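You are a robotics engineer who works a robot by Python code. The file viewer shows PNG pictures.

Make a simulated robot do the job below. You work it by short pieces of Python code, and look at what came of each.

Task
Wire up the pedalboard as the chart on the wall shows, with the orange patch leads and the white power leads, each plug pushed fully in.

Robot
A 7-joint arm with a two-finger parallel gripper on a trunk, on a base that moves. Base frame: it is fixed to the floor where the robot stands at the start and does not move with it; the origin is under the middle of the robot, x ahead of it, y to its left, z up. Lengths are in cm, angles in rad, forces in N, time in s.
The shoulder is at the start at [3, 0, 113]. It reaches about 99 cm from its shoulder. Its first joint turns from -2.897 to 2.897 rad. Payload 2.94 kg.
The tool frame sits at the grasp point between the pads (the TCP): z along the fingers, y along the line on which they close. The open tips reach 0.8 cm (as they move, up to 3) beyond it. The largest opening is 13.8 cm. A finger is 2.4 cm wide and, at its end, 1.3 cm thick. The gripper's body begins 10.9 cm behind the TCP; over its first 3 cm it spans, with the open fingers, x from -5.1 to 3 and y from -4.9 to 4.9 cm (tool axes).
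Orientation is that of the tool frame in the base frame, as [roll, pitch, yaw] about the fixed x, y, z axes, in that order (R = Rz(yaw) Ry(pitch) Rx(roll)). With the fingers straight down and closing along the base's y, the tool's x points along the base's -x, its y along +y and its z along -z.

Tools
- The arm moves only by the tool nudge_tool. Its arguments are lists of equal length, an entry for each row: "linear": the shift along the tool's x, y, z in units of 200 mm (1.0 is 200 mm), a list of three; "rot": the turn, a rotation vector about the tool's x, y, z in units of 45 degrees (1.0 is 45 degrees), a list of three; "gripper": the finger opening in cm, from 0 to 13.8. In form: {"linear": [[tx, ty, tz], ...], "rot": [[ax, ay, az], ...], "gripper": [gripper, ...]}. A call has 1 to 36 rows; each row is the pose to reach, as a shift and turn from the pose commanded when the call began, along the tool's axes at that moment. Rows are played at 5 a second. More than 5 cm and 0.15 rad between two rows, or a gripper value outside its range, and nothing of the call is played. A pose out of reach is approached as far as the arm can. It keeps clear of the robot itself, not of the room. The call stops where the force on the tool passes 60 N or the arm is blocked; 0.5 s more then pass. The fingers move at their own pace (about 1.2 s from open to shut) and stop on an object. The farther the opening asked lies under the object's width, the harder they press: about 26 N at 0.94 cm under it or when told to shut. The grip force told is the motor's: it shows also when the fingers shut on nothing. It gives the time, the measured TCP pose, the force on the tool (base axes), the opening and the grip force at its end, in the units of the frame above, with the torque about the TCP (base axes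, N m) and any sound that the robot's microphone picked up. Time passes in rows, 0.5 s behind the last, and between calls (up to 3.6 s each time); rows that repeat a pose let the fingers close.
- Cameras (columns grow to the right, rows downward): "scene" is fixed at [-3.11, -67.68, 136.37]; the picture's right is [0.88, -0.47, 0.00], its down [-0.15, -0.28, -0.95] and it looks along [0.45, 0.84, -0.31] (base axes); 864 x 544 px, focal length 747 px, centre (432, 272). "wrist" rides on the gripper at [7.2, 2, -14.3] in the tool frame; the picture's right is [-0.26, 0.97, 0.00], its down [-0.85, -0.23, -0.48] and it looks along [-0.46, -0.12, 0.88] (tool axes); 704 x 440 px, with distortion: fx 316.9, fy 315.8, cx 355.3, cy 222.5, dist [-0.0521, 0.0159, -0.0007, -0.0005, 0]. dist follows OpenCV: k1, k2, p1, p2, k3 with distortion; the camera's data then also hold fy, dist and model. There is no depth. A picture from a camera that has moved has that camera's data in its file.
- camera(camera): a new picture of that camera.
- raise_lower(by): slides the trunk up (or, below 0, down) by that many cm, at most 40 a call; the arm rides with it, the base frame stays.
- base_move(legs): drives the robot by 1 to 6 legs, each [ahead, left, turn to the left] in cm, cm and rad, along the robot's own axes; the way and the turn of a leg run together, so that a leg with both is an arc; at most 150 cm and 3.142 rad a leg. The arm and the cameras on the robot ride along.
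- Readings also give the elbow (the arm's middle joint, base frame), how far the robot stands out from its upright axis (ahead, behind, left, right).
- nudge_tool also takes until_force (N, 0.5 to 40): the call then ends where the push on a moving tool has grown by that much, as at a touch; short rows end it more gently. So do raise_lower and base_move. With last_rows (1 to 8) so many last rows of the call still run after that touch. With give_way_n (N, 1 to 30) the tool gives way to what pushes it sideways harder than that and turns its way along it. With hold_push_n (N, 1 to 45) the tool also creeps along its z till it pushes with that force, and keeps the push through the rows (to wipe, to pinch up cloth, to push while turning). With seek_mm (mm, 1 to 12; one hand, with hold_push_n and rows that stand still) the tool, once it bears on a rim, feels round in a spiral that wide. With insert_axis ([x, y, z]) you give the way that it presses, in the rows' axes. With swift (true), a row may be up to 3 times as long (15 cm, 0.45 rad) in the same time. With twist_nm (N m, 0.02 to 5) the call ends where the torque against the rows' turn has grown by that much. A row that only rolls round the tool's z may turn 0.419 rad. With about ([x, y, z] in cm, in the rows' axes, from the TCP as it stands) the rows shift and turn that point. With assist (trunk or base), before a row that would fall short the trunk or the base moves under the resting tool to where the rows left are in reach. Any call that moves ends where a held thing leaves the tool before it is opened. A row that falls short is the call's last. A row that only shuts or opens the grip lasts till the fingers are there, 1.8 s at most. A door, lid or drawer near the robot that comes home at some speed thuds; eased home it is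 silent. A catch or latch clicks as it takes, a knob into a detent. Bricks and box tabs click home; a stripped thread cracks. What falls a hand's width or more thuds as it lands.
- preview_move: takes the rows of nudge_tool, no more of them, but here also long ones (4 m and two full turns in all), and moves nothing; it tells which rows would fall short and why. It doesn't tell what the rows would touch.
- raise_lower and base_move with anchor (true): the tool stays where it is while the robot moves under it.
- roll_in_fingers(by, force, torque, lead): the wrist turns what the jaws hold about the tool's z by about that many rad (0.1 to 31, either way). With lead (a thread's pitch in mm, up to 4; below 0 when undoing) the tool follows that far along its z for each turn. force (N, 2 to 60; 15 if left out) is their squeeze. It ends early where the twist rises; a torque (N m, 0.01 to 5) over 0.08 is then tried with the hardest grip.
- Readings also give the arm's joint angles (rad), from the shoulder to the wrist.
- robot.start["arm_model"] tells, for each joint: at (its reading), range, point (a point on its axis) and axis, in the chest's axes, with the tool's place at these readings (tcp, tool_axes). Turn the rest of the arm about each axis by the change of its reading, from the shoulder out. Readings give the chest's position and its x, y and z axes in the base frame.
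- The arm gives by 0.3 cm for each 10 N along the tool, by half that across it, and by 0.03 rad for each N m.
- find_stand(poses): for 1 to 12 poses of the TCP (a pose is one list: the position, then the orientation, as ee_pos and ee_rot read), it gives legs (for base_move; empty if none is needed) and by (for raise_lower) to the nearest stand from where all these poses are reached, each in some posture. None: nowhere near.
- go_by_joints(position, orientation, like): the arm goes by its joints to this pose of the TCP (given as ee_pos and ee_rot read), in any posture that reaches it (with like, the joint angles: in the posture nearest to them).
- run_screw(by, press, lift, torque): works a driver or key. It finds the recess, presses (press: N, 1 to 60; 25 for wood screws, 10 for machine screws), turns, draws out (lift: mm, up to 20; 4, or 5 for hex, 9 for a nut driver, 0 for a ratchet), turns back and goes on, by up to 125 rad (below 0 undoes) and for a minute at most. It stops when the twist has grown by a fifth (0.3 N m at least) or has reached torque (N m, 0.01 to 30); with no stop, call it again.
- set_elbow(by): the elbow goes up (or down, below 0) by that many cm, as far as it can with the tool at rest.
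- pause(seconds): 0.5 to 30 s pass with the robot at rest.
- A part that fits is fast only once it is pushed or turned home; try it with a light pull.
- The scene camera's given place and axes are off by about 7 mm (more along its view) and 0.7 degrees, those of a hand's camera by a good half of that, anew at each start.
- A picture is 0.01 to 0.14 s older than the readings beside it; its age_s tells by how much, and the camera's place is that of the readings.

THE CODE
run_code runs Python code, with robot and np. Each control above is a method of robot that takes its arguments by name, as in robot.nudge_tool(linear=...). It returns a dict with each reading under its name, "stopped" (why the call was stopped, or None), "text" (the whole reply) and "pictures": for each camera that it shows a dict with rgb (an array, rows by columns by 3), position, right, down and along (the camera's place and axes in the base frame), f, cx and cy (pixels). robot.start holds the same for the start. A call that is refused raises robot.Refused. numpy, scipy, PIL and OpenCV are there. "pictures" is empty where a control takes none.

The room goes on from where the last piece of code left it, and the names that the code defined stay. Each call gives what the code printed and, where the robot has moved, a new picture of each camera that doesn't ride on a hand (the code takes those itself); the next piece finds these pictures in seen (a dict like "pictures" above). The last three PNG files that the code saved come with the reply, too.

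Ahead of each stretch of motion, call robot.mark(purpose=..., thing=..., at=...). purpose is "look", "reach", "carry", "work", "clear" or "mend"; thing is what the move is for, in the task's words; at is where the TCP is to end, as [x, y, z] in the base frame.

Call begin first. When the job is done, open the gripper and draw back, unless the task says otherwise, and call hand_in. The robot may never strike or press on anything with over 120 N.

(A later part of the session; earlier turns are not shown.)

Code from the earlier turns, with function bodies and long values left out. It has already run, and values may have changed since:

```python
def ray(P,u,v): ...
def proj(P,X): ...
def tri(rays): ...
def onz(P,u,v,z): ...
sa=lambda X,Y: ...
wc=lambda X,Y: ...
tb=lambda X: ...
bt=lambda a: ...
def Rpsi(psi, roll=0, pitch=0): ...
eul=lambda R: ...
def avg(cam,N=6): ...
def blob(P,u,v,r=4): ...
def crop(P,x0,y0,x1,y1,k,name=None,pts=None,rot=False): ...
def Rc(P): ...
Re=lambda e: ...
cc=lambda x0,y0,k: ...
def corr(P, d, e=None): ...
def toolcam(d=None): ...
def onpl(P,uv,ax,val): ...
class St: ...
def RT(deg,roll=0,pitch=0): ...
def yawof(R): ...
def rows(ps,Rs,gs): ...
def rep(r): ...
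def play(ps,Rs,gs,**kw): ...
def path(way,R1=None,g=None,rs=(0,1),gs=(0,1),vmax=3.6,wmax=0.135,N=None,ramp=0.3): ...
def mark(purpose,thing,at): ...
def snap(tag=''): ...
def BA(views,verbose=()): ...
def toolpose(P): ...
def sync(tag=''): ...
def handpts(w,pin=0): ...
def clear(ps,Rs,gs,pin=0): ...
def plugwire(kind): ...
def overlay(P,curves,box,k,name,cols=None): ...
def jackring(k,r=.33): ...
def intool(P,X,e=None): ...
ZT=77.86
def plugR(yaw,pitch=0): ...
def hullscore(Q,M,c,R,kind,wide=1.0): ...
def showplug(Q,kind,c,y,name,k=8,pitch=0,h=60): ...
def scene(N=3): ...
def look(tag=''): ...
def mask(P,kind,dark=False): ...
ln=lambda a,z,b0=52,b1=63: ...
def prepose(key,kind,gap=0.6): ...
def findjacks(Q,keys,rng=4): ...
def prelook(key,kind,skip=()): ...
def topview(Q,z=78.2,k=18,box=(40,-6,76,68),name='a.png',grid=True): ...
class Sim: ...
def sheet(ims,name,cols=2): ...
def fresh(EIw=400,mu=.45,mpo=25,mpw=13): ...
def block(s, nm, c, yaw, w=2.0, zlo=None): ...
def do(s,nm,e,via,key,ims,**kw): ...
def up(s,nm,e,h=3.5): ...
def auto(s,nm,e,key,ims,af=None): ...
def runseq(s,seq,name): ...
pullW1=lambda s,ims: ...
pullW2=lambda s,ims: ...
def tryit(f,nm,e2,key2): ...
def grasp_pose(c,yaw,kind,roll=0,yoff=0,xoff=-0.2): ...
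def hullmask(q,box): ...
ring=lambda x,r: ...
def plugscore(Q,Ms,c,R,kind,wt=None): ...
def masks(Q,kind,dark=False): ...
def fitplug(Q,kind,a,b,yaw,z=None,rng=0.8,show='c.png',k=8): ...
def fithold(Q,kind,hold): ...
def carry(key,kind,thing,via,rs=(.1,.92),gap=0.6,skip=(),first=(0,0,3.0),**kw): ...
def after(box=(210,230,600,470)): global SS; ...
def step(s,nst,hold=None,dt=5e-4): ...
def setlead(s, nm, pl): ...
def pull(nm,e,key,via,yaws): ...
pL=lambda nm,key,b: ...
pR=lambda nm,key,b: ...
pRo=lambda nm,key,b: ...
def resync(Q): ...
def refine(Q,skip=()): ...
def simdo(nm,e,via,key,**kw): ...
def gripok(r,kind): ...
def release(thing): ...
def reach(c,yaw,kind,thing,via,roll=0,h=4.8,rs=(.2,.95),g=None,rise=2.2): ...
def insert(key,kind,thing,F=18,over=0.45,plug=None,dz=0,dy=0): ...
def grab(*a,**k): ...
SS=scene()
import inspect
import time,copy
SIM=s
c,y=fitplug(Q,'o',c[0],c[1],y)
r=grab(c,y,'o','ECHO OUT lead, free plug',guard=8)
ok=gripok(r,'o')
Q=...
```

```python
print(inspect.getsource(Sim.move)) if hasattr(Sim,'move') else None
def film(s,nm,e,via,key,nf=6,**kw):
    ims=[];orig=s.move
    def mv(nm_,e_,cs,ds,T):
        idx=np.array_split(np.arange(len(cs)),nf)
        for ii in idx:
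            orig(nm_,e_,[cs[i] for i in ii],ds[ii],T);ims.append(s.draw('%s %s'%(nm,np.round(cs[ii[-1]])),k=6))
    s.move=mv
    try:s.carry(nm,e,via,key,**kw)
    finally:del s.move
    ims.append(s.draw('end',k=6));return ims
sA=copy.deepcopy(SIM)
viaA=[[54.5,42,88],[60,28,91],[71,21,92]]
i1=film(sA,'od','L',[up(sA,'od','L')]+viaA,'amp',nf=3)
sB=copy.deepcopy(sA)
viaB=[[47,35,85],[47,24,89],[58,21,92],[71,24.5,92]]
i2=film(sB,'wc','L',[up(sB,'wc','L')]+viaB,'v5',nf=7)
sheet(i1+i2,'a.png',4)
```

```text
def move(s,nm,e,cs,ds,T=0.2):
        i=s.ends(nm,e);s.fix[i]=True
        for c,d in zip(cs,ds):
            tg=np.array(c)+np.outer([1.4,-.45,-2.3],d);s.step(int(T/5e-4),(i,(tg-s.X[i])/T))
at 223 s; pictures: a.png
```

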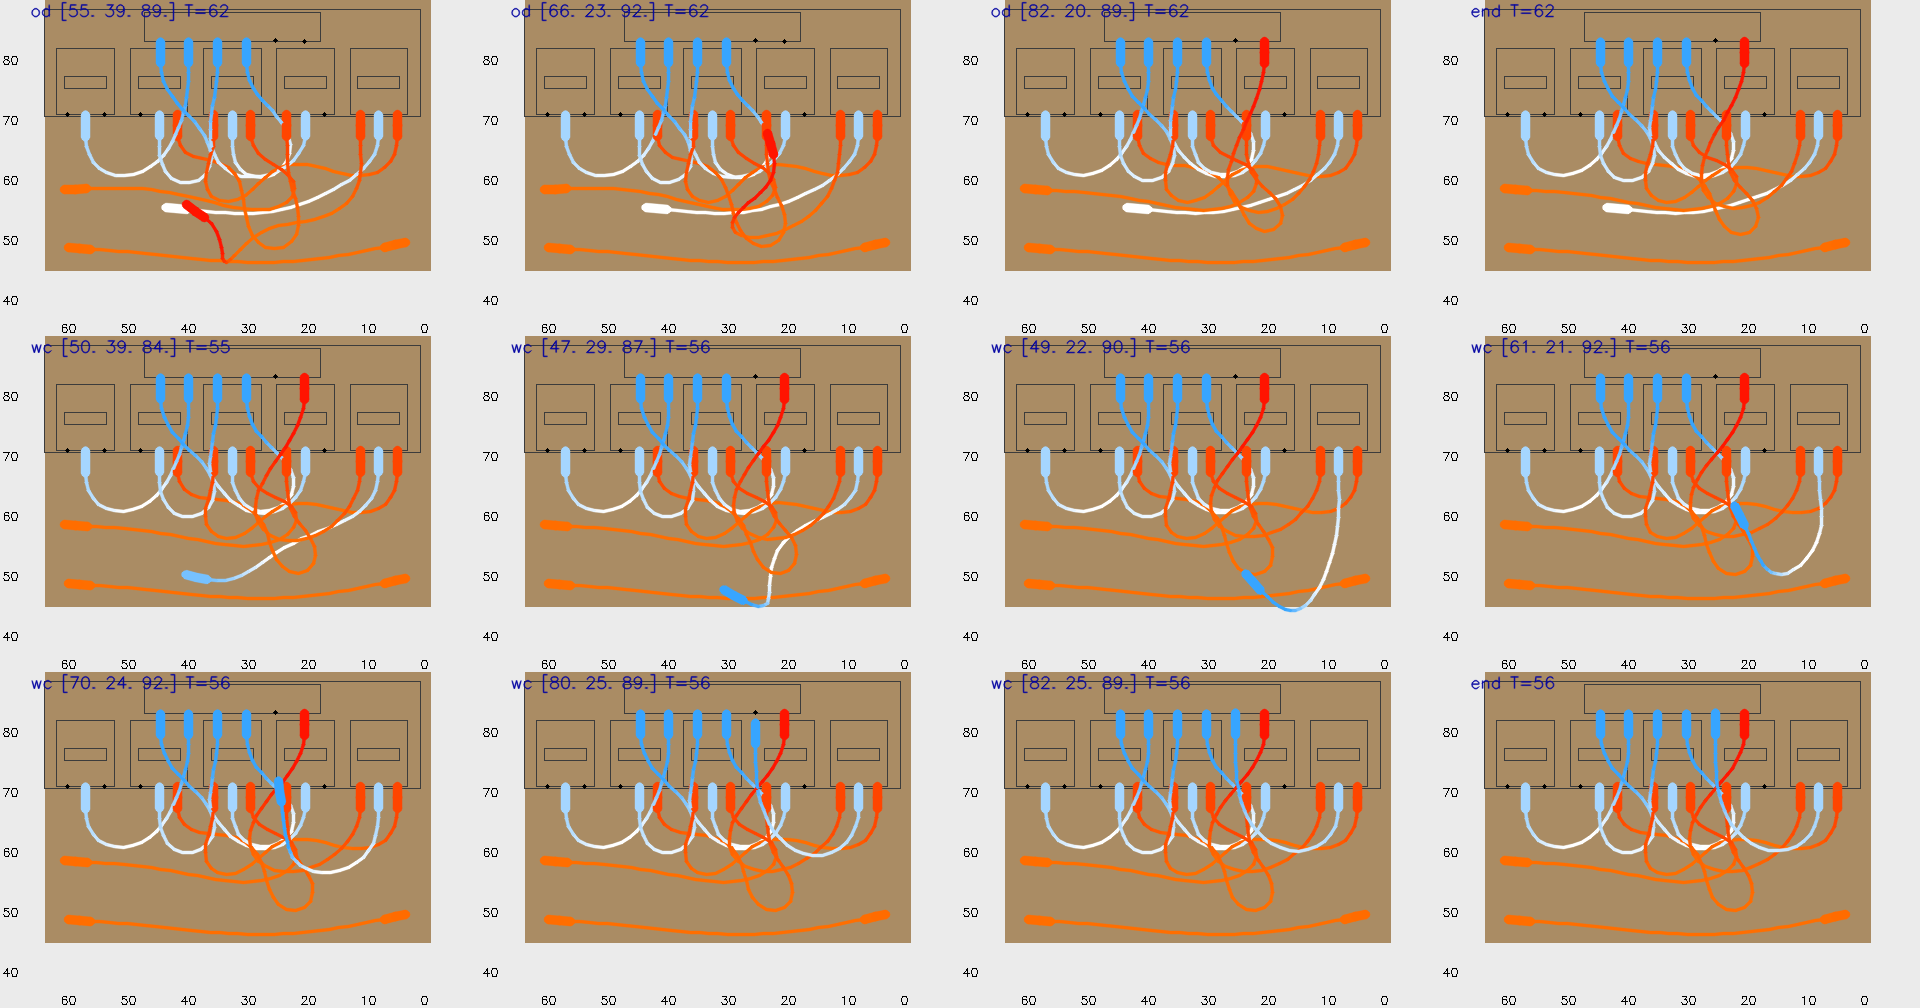

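```python
sA=copy.deepcopy(SIM)
viaA=[[57.5,46,90.5],[64,31,94],[72,21.5,92.8]]
i1=film(sA,'od','L',[up(sA,'od','L')]+viaA,'amp',nf=7)
sB=copy.deepcopy(sA)
viaB=[[50,35,86],[49,25,90],[58,21.5,92.5],[71,24.5,92]]
i2=film(sB,'wc','L',[up(sB,'wc','L')]+viaB,'v5',nf=7)
sheet(i1+i2,'a.png',4)
```

```text
at 223 s; pictures: a.png
```

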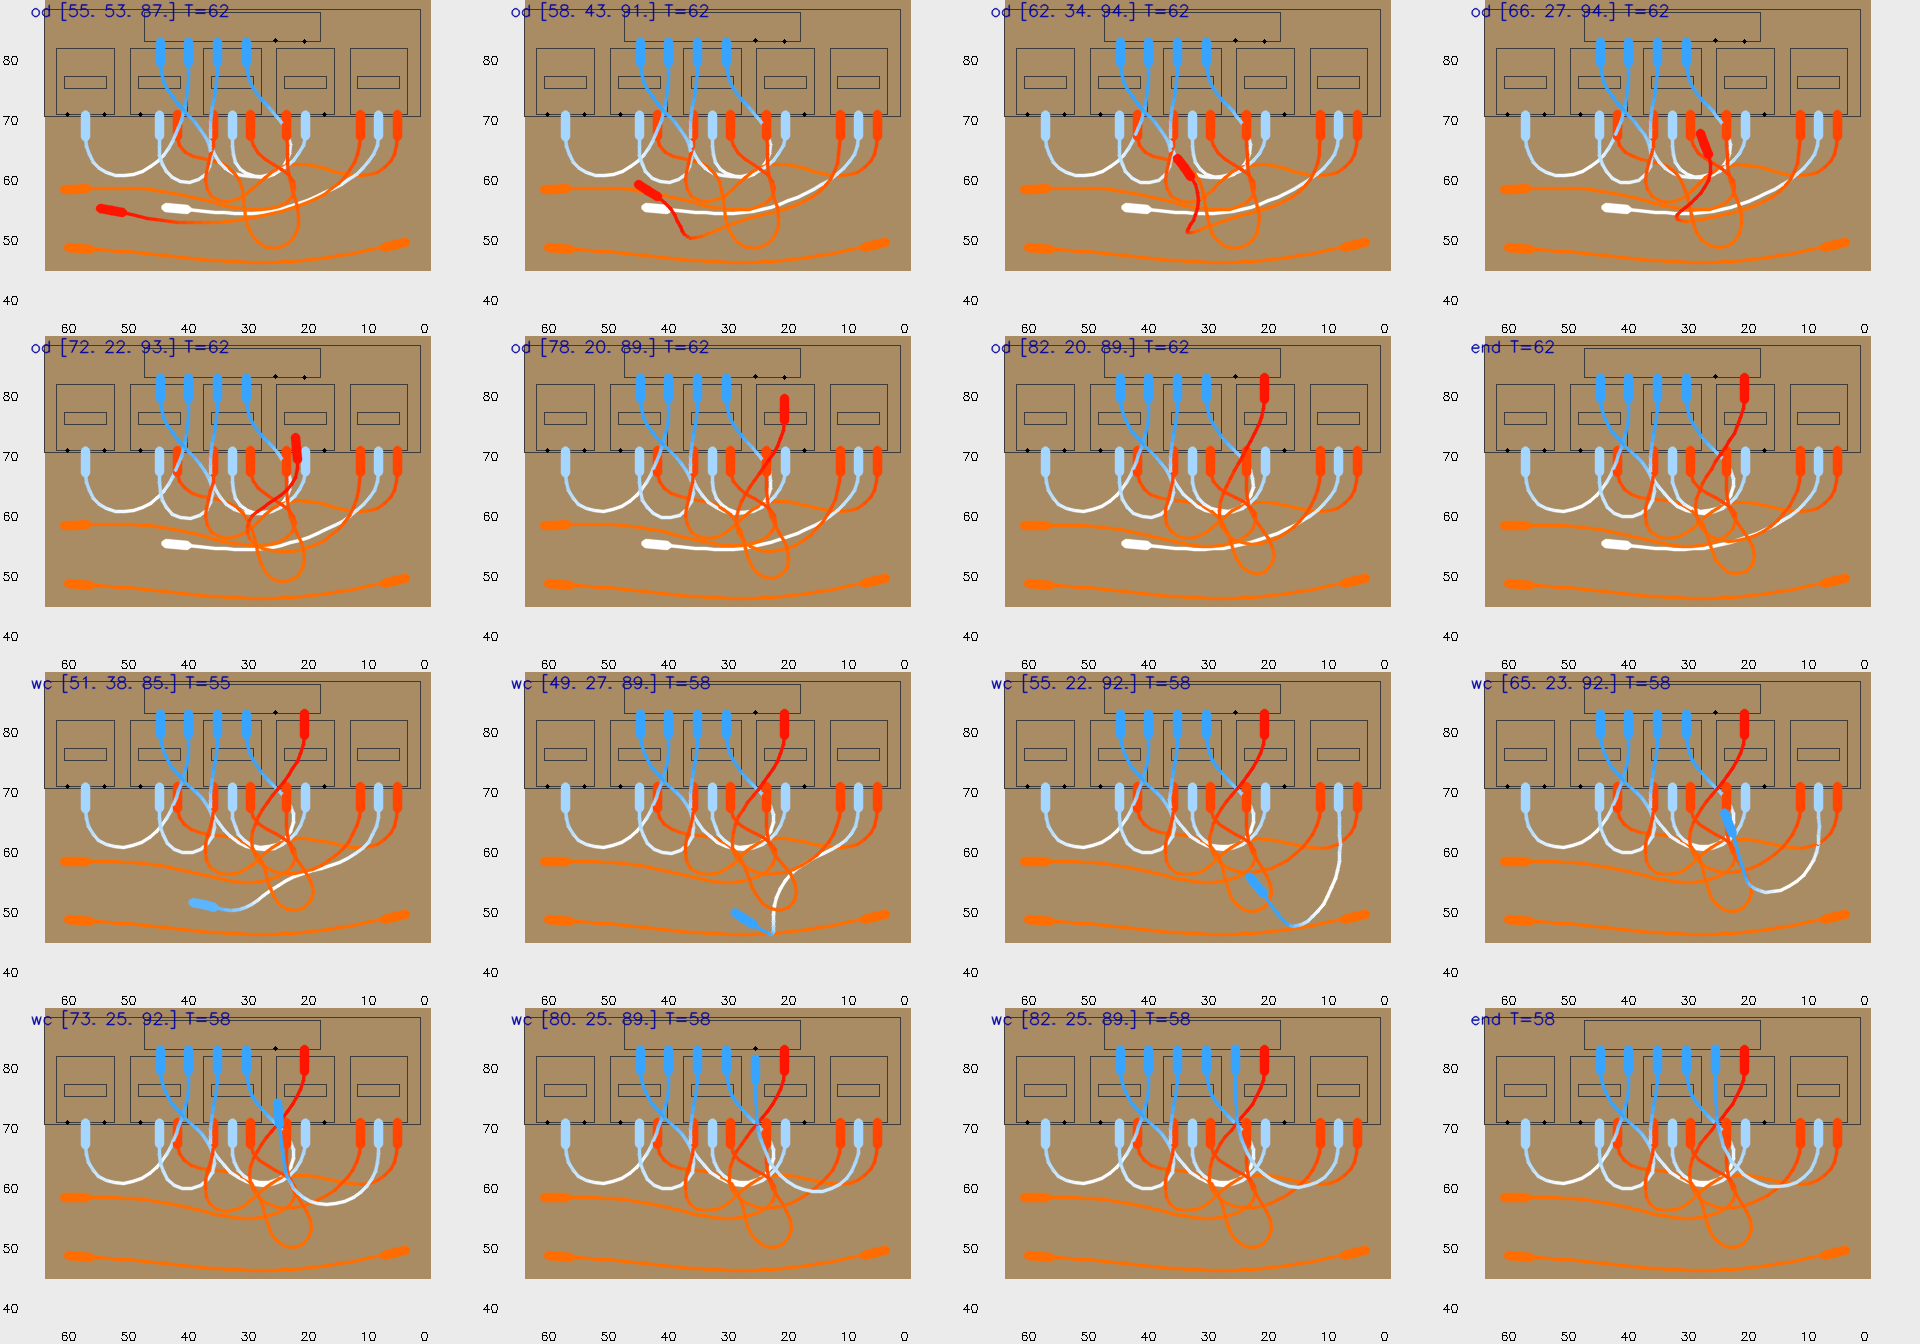

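```python
c,y=fitplug(SS,'o',53.8,56.6,88,show=None);y=88
release('orange plug in SPRING IN')
Q=reach(c,y,'o','SPRING OUT lead, free plug',[[65,9,90.5],[55.5,44,91]],roll=0,rise=2.6)
c,y=fitplug(Q,'o',c[0],c[1],y)
```

```text
plug [53.51 56.62 78.56] yaw 91.4 score 10
t 223.3 tcp [69.26  4.85 84.48] yaw -0.2 lean [ 0.06 -0.03] err [-0.03  0.15  0.03] F [-0.15 -0.17  0.4 ] M [ 0.01 -0.    0.  ] w 1.98 0.0  
   ["joints allow a turn about the tool's z of: [4.014, -3.142]"]
rows 24 clear {'pedals': 0.22, 'knobs': 3.52, 'bar': 12.13}
t 228.4 tcp [53.56 56.61 85.75] yaw 87.9 lean [0.04 0.11] err [ 0.05  0.2  -0.02] F [-0.2  -0.36 -0.3 ] M [ 0.01  0.03 -0.01] w 1.98 0.2  
   ["joints allow a turn about the tool's z of: [4.887, -2.967]"]
cam-cmd [ 0.04  0.24 -0.27] ee-cmd [ 0.05  0.2  -0.02]
jacks {'phO': 0.2, 'phI': 0.3} shift [ 0.   -0.03  0.03]
plug [53.58 56.8  78.56] yaw 88.6 score 361
at 228 s; pictures: scene, b.png, c.png
```

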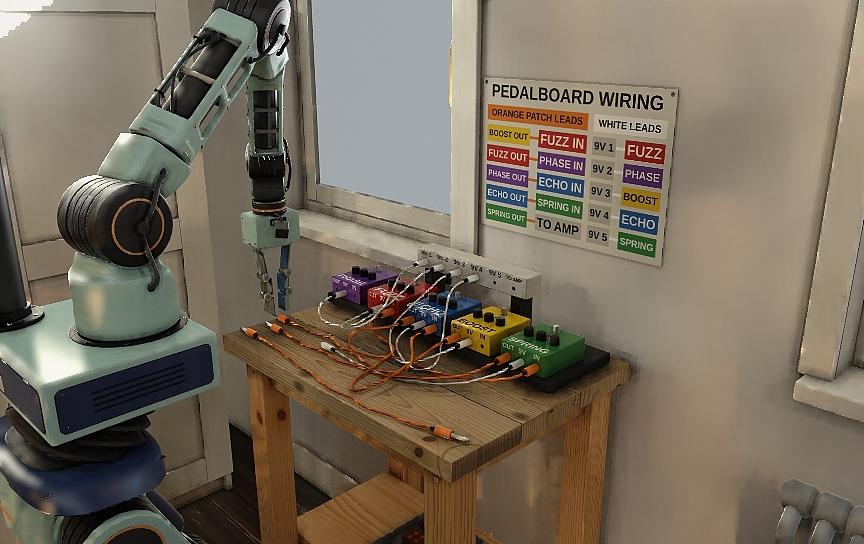

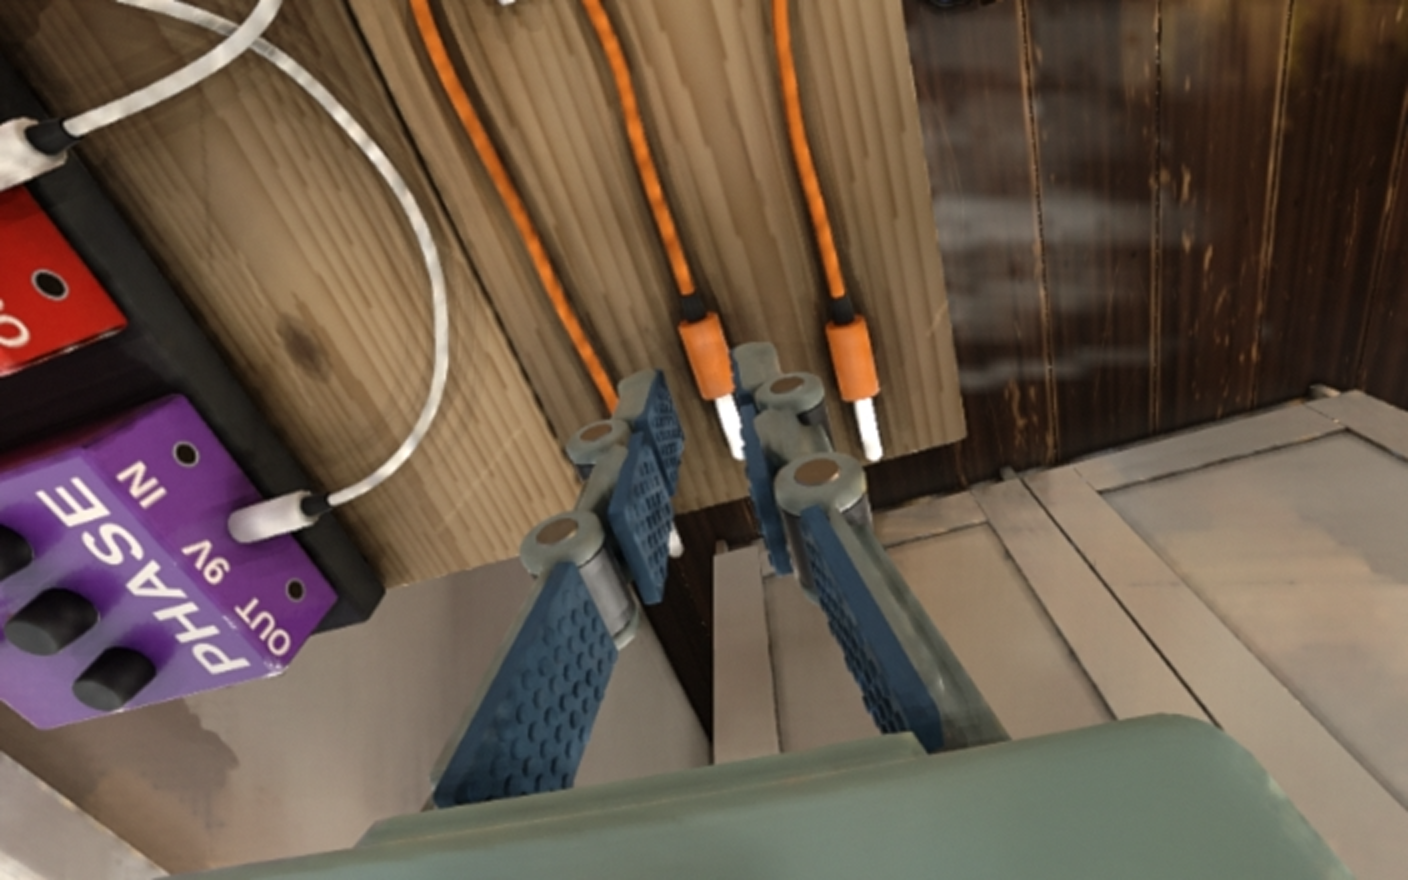

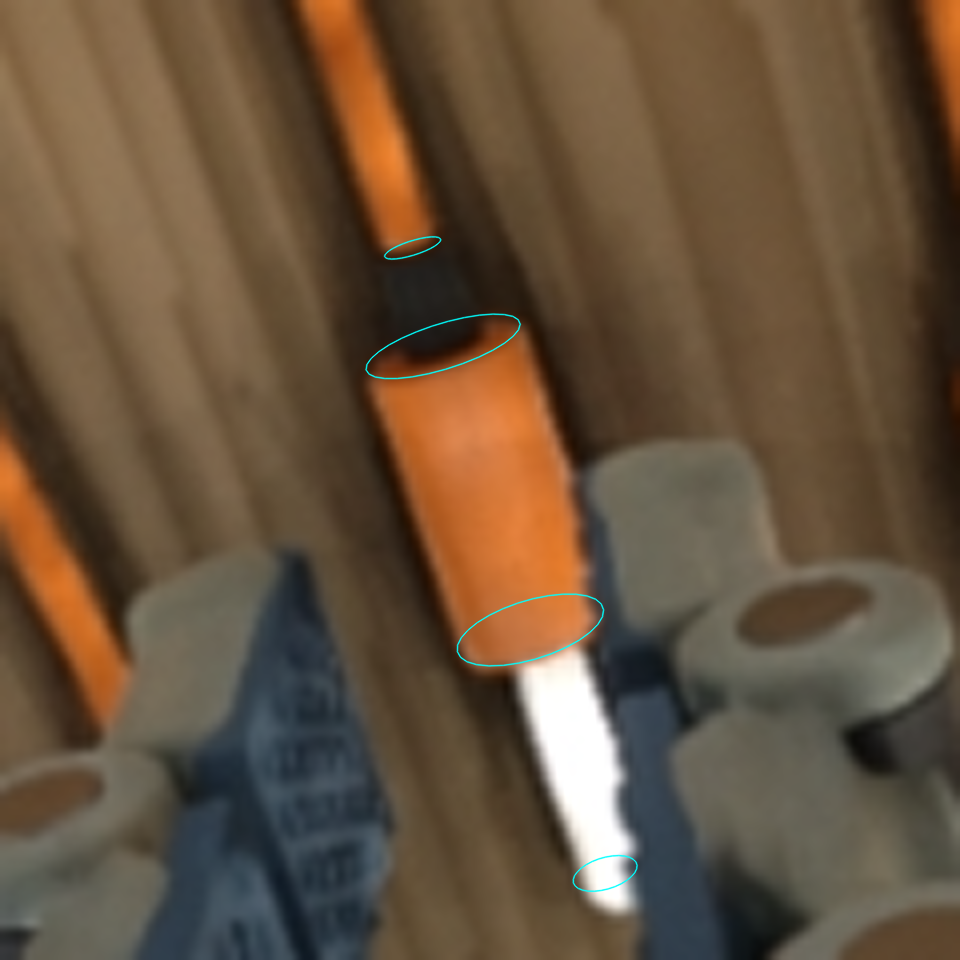

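```python
r=grab(c,y,'o','SPRING OUT lead, free plug',xoff=-0.35,guard=8);ok=gripok(r,'o');print(ok)
if ok:
    Q=carry('amp','o','orange plug to TO AMP',viaA,first=(0.2,-0.4,3.3),rs=(.1,.88))
    SIM=sA
```

```text
rows 5 clear {'pedals': 13.97, 'knobs': 16.5, 'bar': 25.38}
t 231.6 tcp [53.6  56.33 80.95] yaw 88.8 lean [-0.21 -0.28] err [ 0.03 -0.12 -0.02] F [ 0.3  -0.81  0.7 ] M [ 0.05 -0.    0.02] w 1.39 24.1  
   ['mean force: [0.05, -0.14, -0.05]', "joints allow a turn about the tool's z of: [4.887, -2.967]"]
hold [-0.35  0.    2.43]
True
rows 22 clear {'pedals': 3.64, 'knobs': 1.59, 'bar': 0.64}
t 236.3 tcp [77.87 20.24 91.72] yaw -0.1 lean [ 0.06 -0.21] err [ 0.06 -0.08  0.08] F [-0.46  0.23  0.5 ] M [-0.02  0.01  0.  ] w 1.33 24.4  
   ["joints allow a turn about the tool's z of: [3.491, -3.316]"]
cam-cmd [ 0.12 -0.12  0.21] ee-cmd [ 0.06 -0.08  0.08]
jacks {'v5': 0.1} shift [-0.04  0.05 -0.02]
jack in tool [-5.33  0.03  2.51] hold [-0.35  0.    2.43] seen [-0.49  0.01  2.43]
at 236 s; pictures: scene, a.png, c.png, b.png
```

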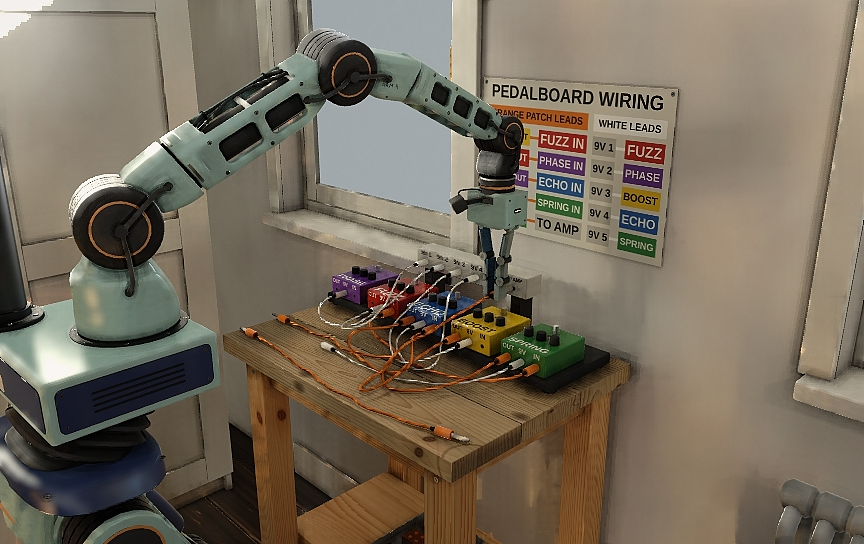

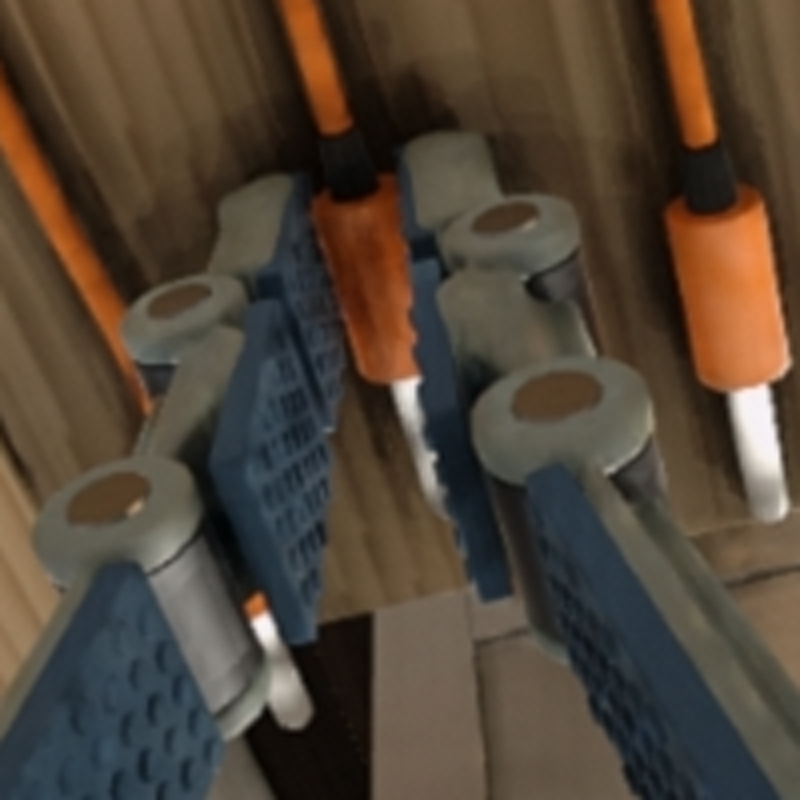

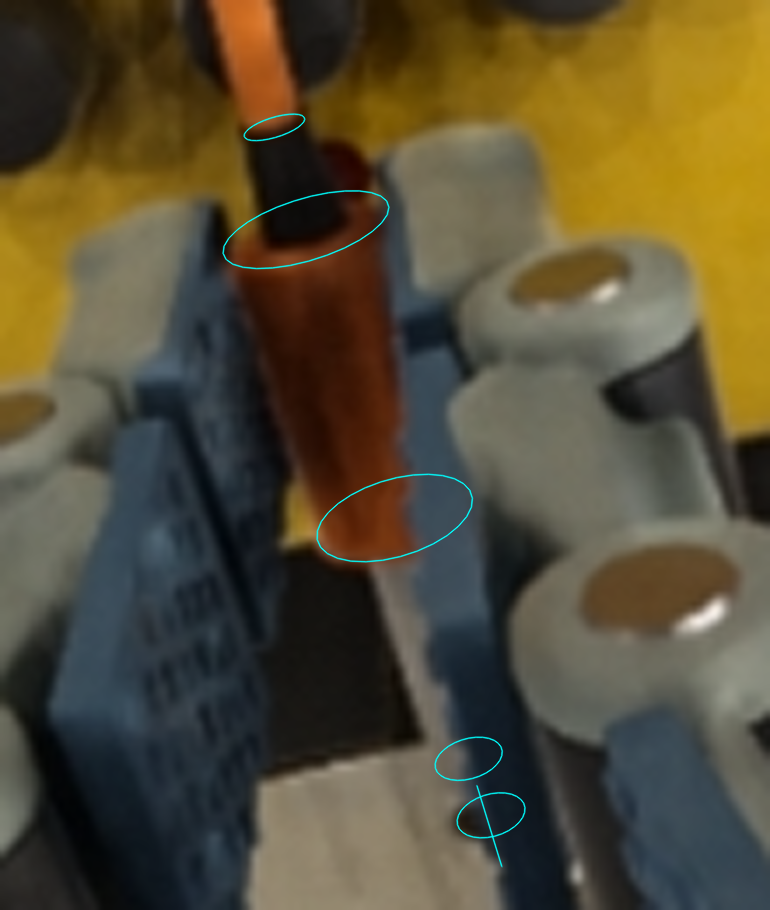

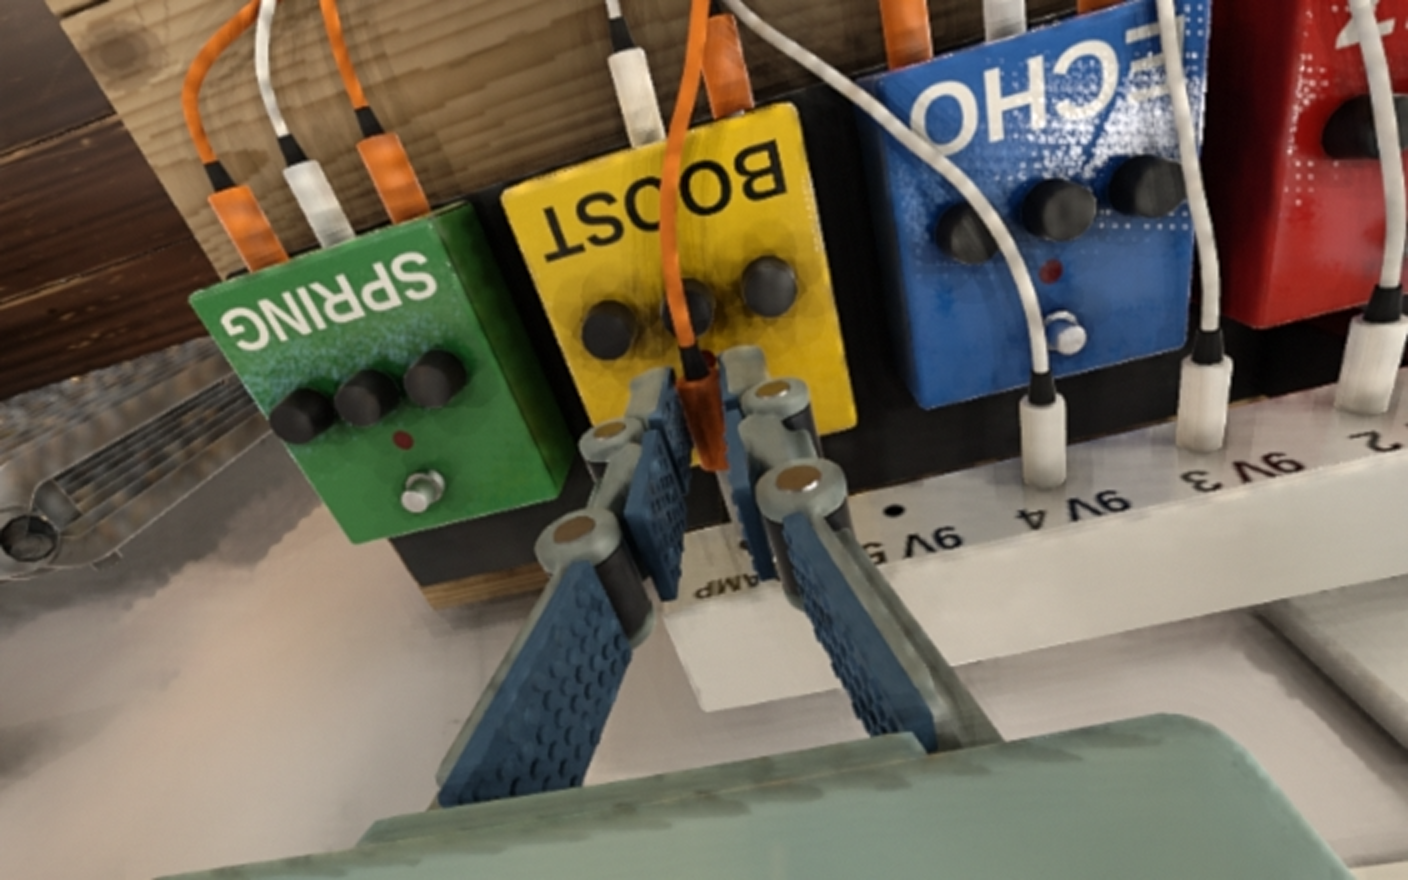

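```python
print(insert('amp','o','orange plug into TO AMP')); after()
```

```text
travel 3.46 gap 0.46 side [ 0.    0.02 -0.08]
t 239.0 tcp [81.33 20.32 91.63] yaw -0.1 lean [-0.97  0.09] err [-0.41 -0.   -0.01] F [-9.47  0.61 -0.5 ] M [0.   0.27 0.  ] w 1.33 24.7  
   ["joints allow a turn about the tool's z of: [3.316, -3.142]", 'heard: snap']
past home by 0.04
t 239.8 tcp [81.32 20.33 91.59] yaw -0.2 lean [-0.23 -0.03] err [ 0.24  0.   -0.05] F [ 5.38 -1.57 -5.4 ] M [-0.03  0.09 -0.05] w 1.33 24.2  
   ["joints allow a turn about the tool's z of: [3.316, -3.142]"]
True
at 240 s; pictures: scene, c.png, a.png, b.png
```

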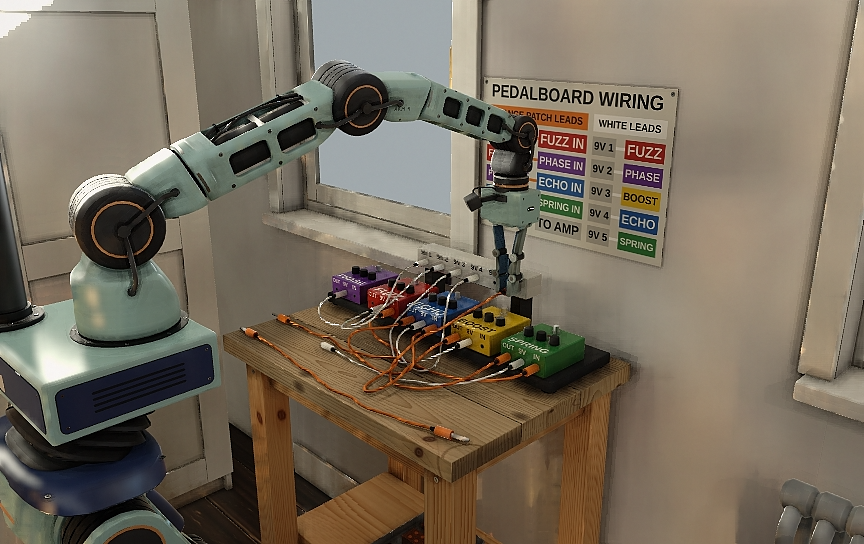

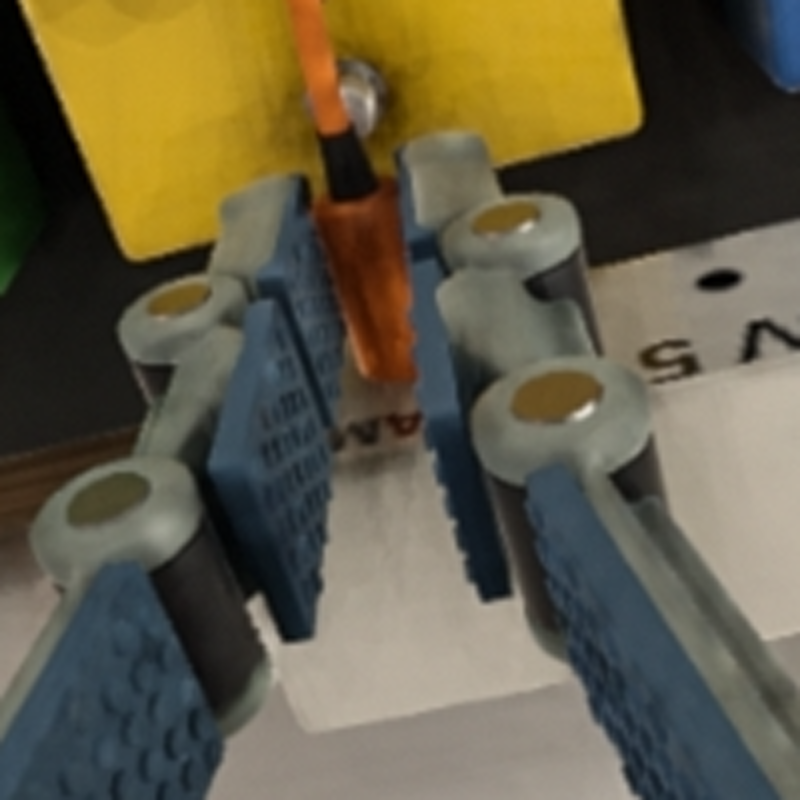

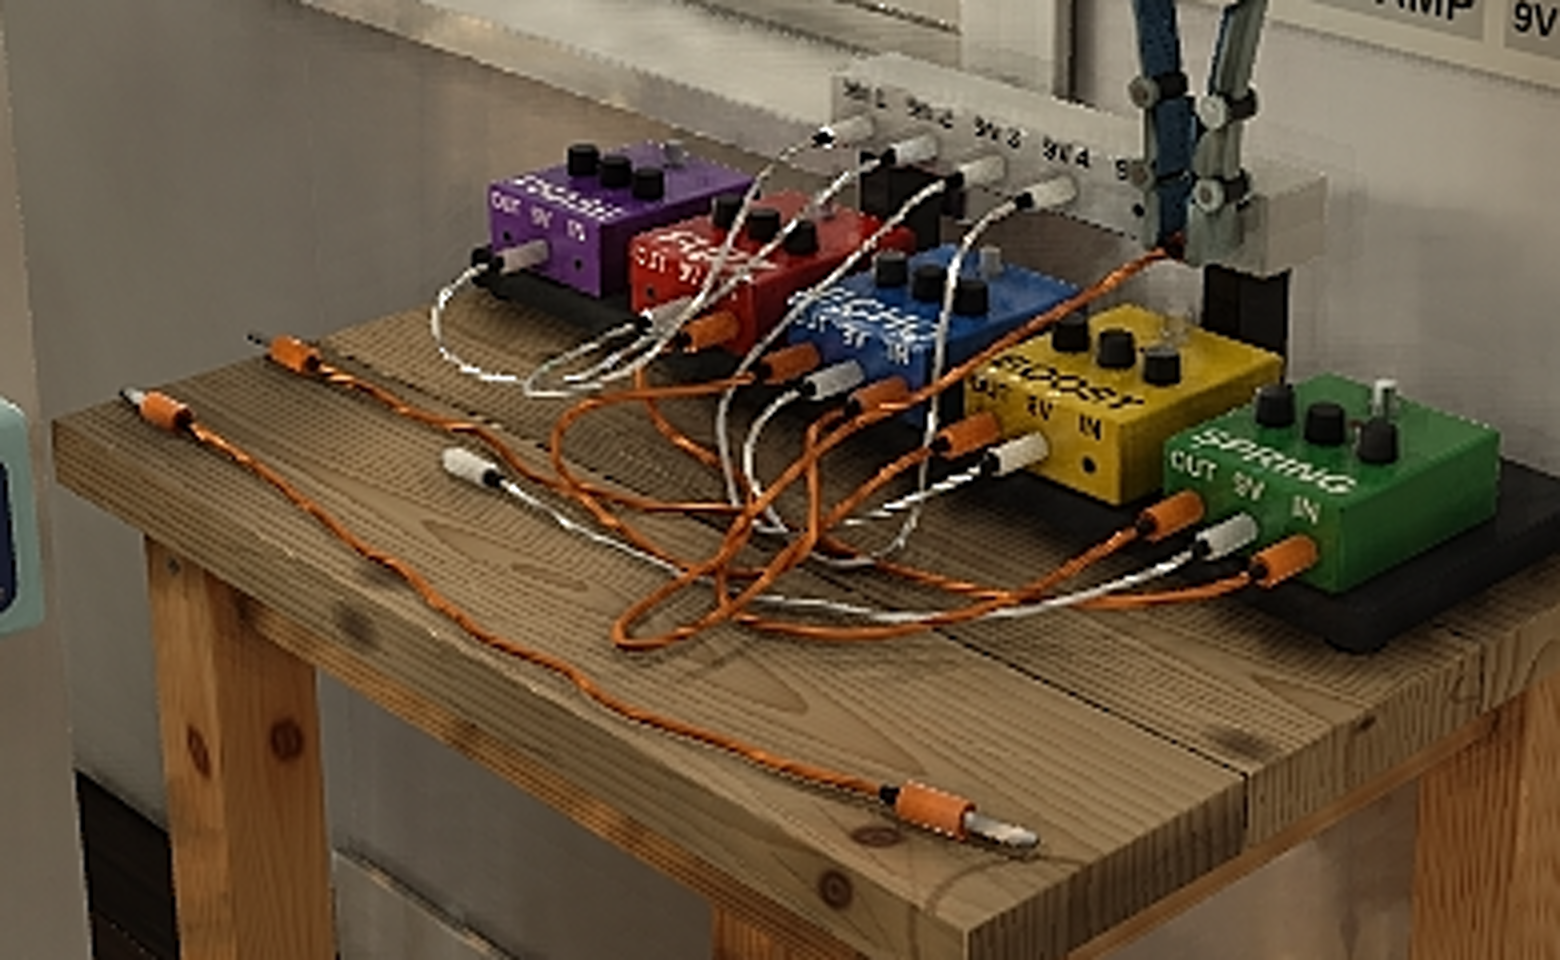

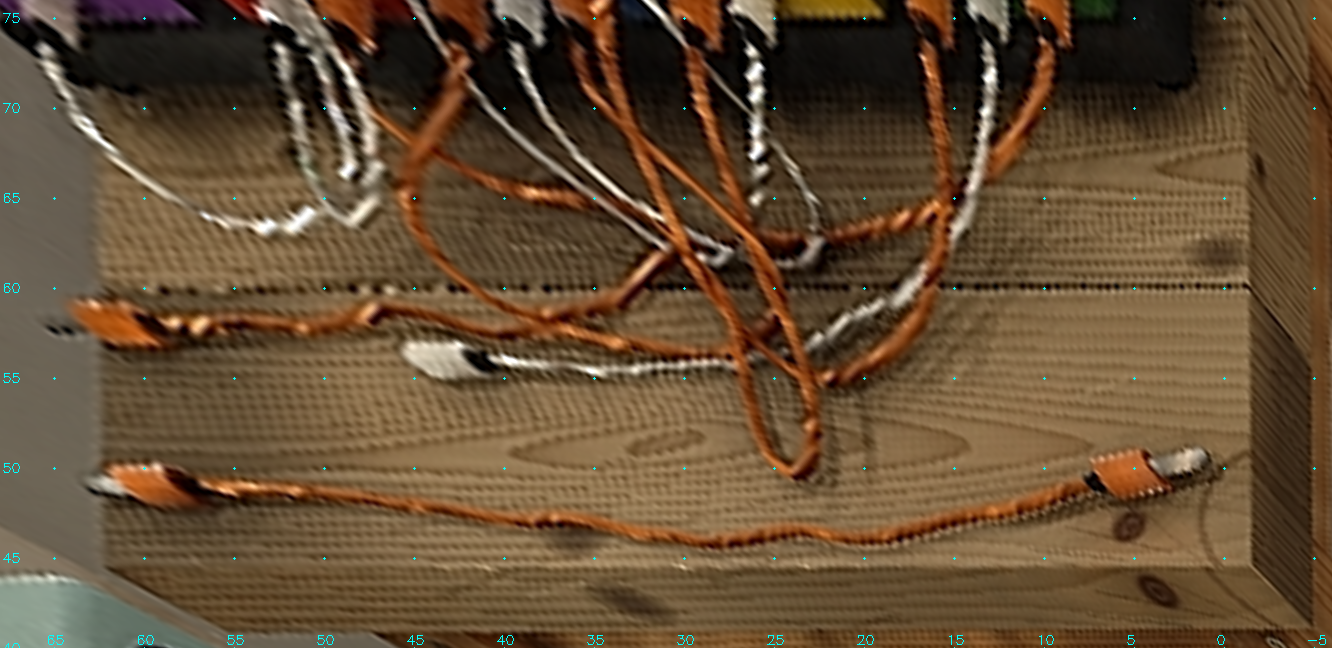

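```python
c,y=fitplug(SS,'w',55.7,42.7,85,show=None);y=(y+85)/2
release('orange plug in TO AMP')
Q=reach(c,y,'w','last white plug',[[75,24,95],[57,38.5,92.5]],roll=7,g=1.62,rise=2.6,h=5.6)
c,y=fitplug(Q,'w',c[0],c[1],y)
SS=scene();crop(SS,290,280,430,400,7,'a.png')
```

```text
plug [55.69 42.54 78.46] yaw 90.5 score 23
t 240.5 tcp [81.26 20.28 91.56] yaw -0.2 lean [-0.11  0.09] err [ 0.06  0.02 -0.08] F [-1.07 -0.12  0.5 ] M [-0.04 -0.02  0.  ] w 1.96 0.1  
   ["joints allow a turn about the tool's z of: [3.316, -3.142]"]
rows 18 clear {'pedals': 4.24, 'knobs': 2.19, 'bar': 0.36}
t 244.4 tcp [55.47 42.3  86.79] yaw 87.9 lean [ 6.83 -0.37] err [ 0.11 -0.05  0.07] F [ 0.83 -0.75  0.7 ] M [-0.01  0.    0.01] w 1.53 0.0  
   ["joints allow a turn about the tool's z of: [5.236, -2.793]"]
cam-cmd [-0.   -0.02  0.07] ee-cmd [ 0.11 -0.05  0.07]
jacks {'fuO': 0.2} shift [-0.05  0.05 -0.01]
plug [55.71 42.59 78.46] yaw 88.1 score 167
at 244 s; pictures: scene, b.png, c.png, a.png
```

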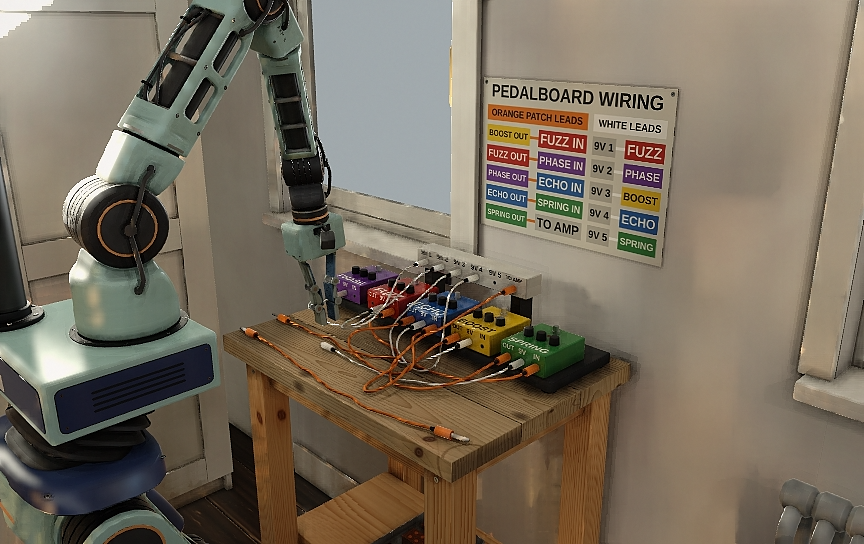

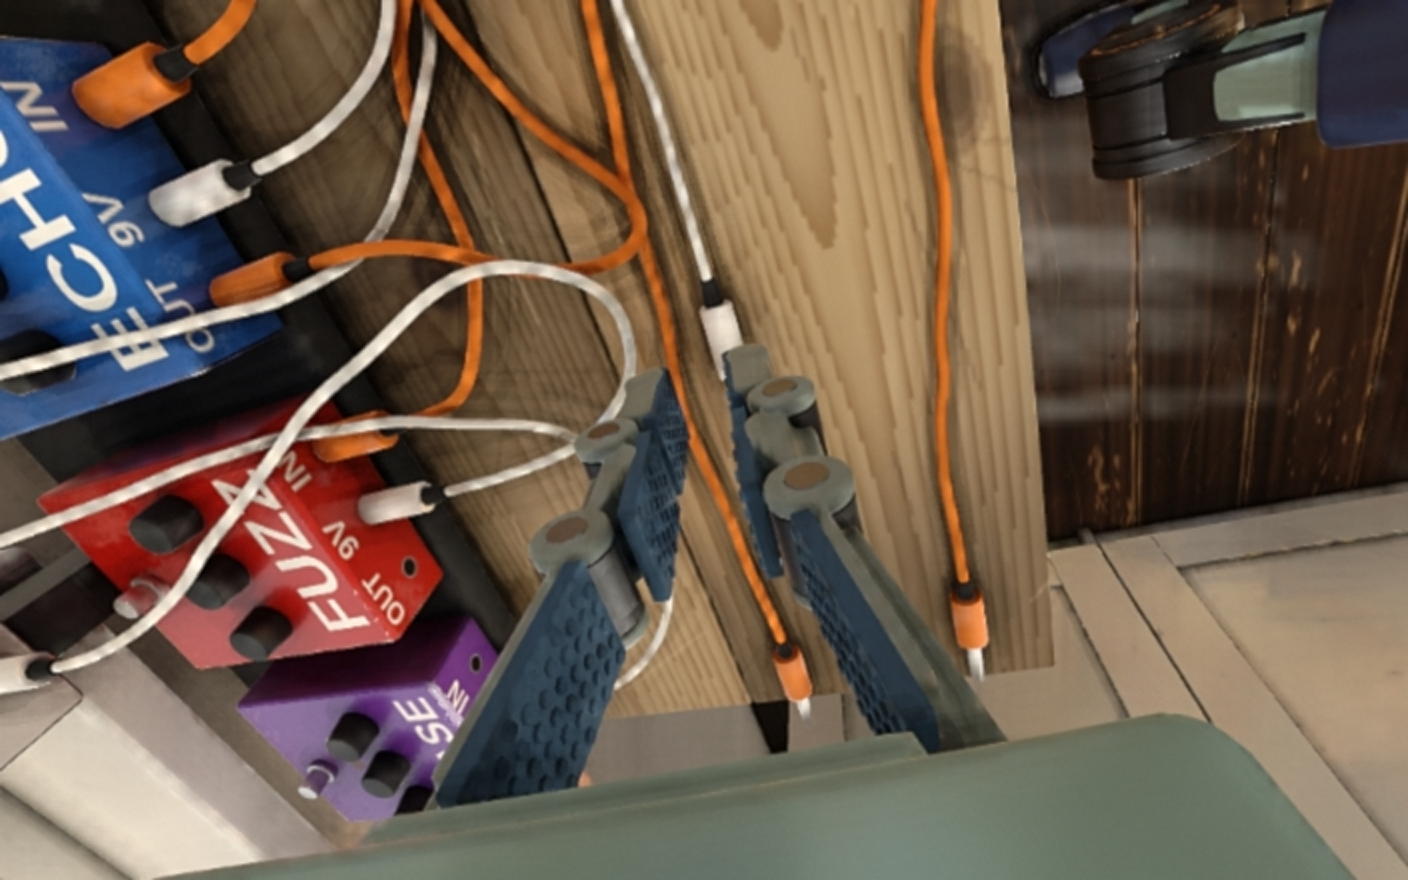

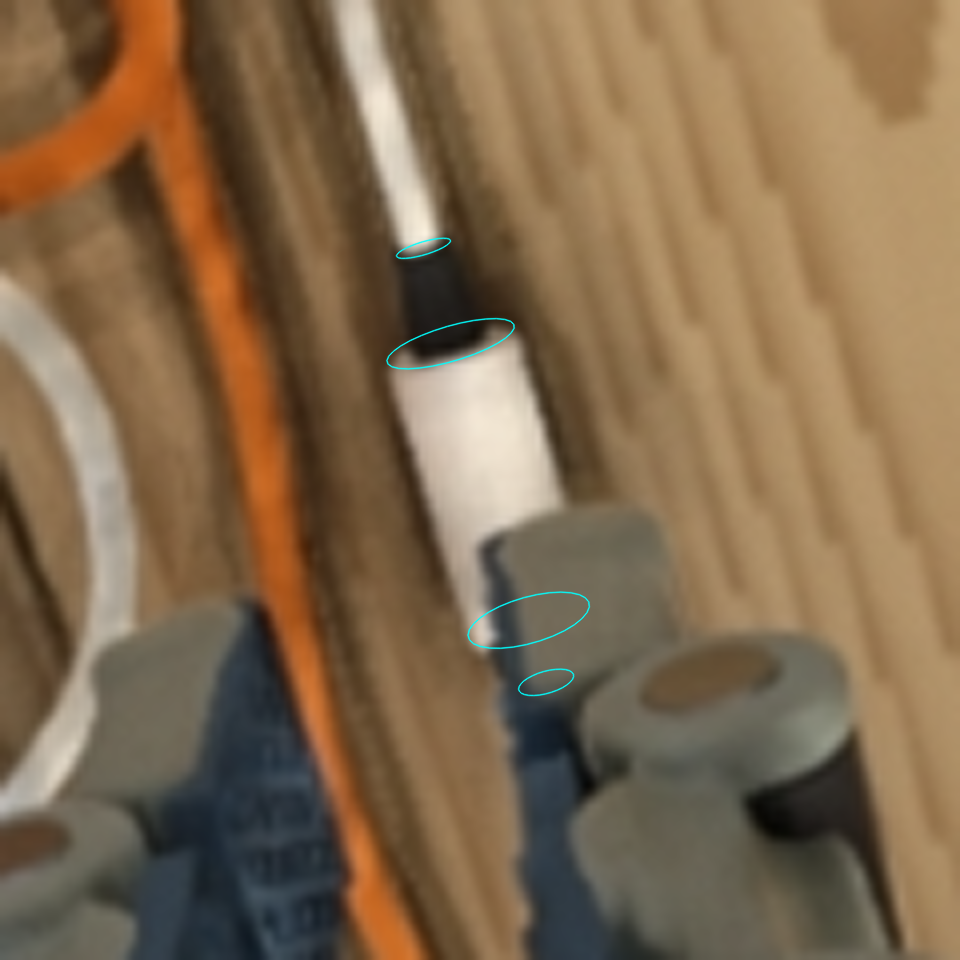

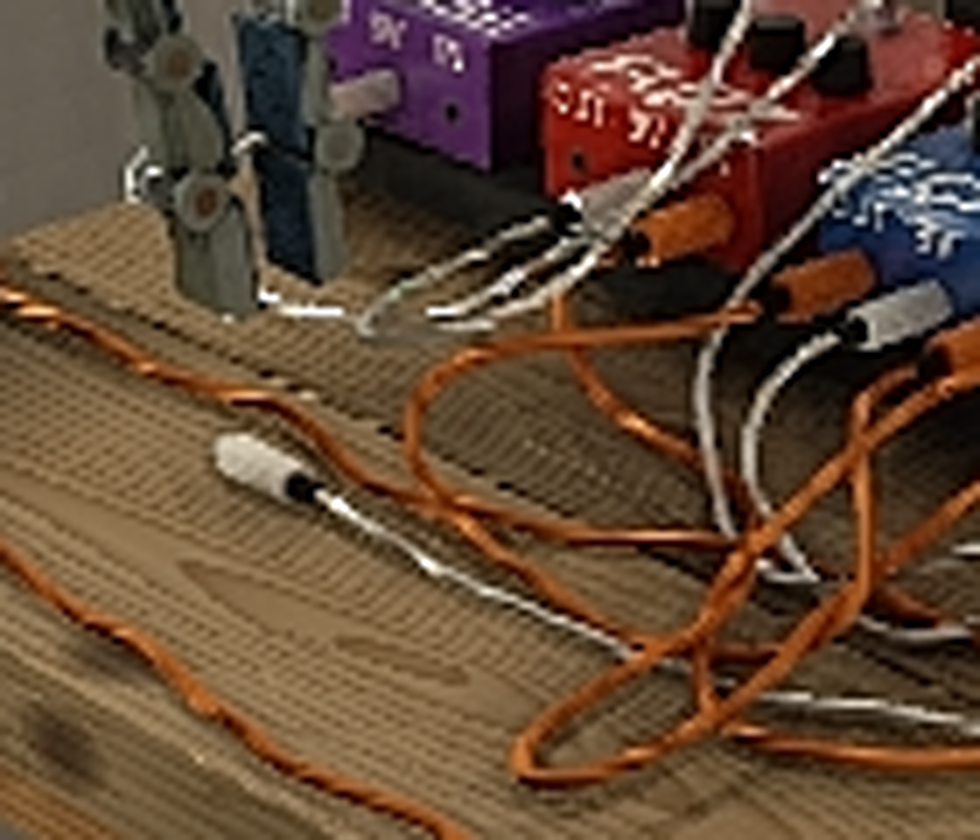

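```python
r=grab(c,y,'w','last white plug',roll=6,xoff=-0.35,guard=8);ok=gripok(r,'w');print(ok)
if ok:
    viaB=[[49.5,35,86],[48,25,90],[57,21,92.5],[71,24.5,92]]
    Q=carry('v5','w','white plug to 9V 5',viaB,first=(-0.7,-0.3,3.0),rs=(.1,.8))
    im=simdo('wc','L',[up(SIM,'wc','L')]+viaB,'v5')
    SS=scene();crop(SS,210,230,600,470,4,'a.png')
```

```text
rows 6 clear {'pedals': 12.45, 'knobs': 16.01, 'bar': 23.73}
t 248.0 tcp [55.54 42.19 81.28] yaw 88.2 lean [5.99 0.27] err [ 0.12 -0.05  0.17] F [-1.22  0.85 -0.7 ] M [ 0.01 -0.01  0.  ] w 1.15 25.4  
   ['mean force: [-0.1, 0.0, -0.02]', "joints allow a turn about the tool's z of: [5.236, -2.793]"]
hold [-0.35  0.    2.76]
True
rows 24 clear {'pedals': 3.98, 'knobs': 1.93, 'bar': 0.63}
t 253.1 tcp [80.02 25.   91.92] yaw 0.0 lean [-0.    0.32] err [ 0.15 -0.09 -0.06] F [-0.27 -0.24  0.4 ] M [0.05 0.01 0.02] w 1.15 26.3  
   ["joints allow a turn about the tool's z of: [3.316, -3.316]"]
cam-cmd [-0.02 -0.09 -0.11] ee-cmd [ 0.15 -0.09 -0.06]
no jacks seen
jack in tool [-3.26  0.05  2.7 ] hold [-0.35  0.    2.76] seen [-0.38  0.01  2.76]
wc L from [55.28 41.97 78.49] yaw 84 pitch 4 {'oc': (-1.9, -0.4)} -> v5 {} {} | other [69.57  7.87 82.06] yaw -0
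at 253 s; pictures: scene, c.png, b.png, a.png
```

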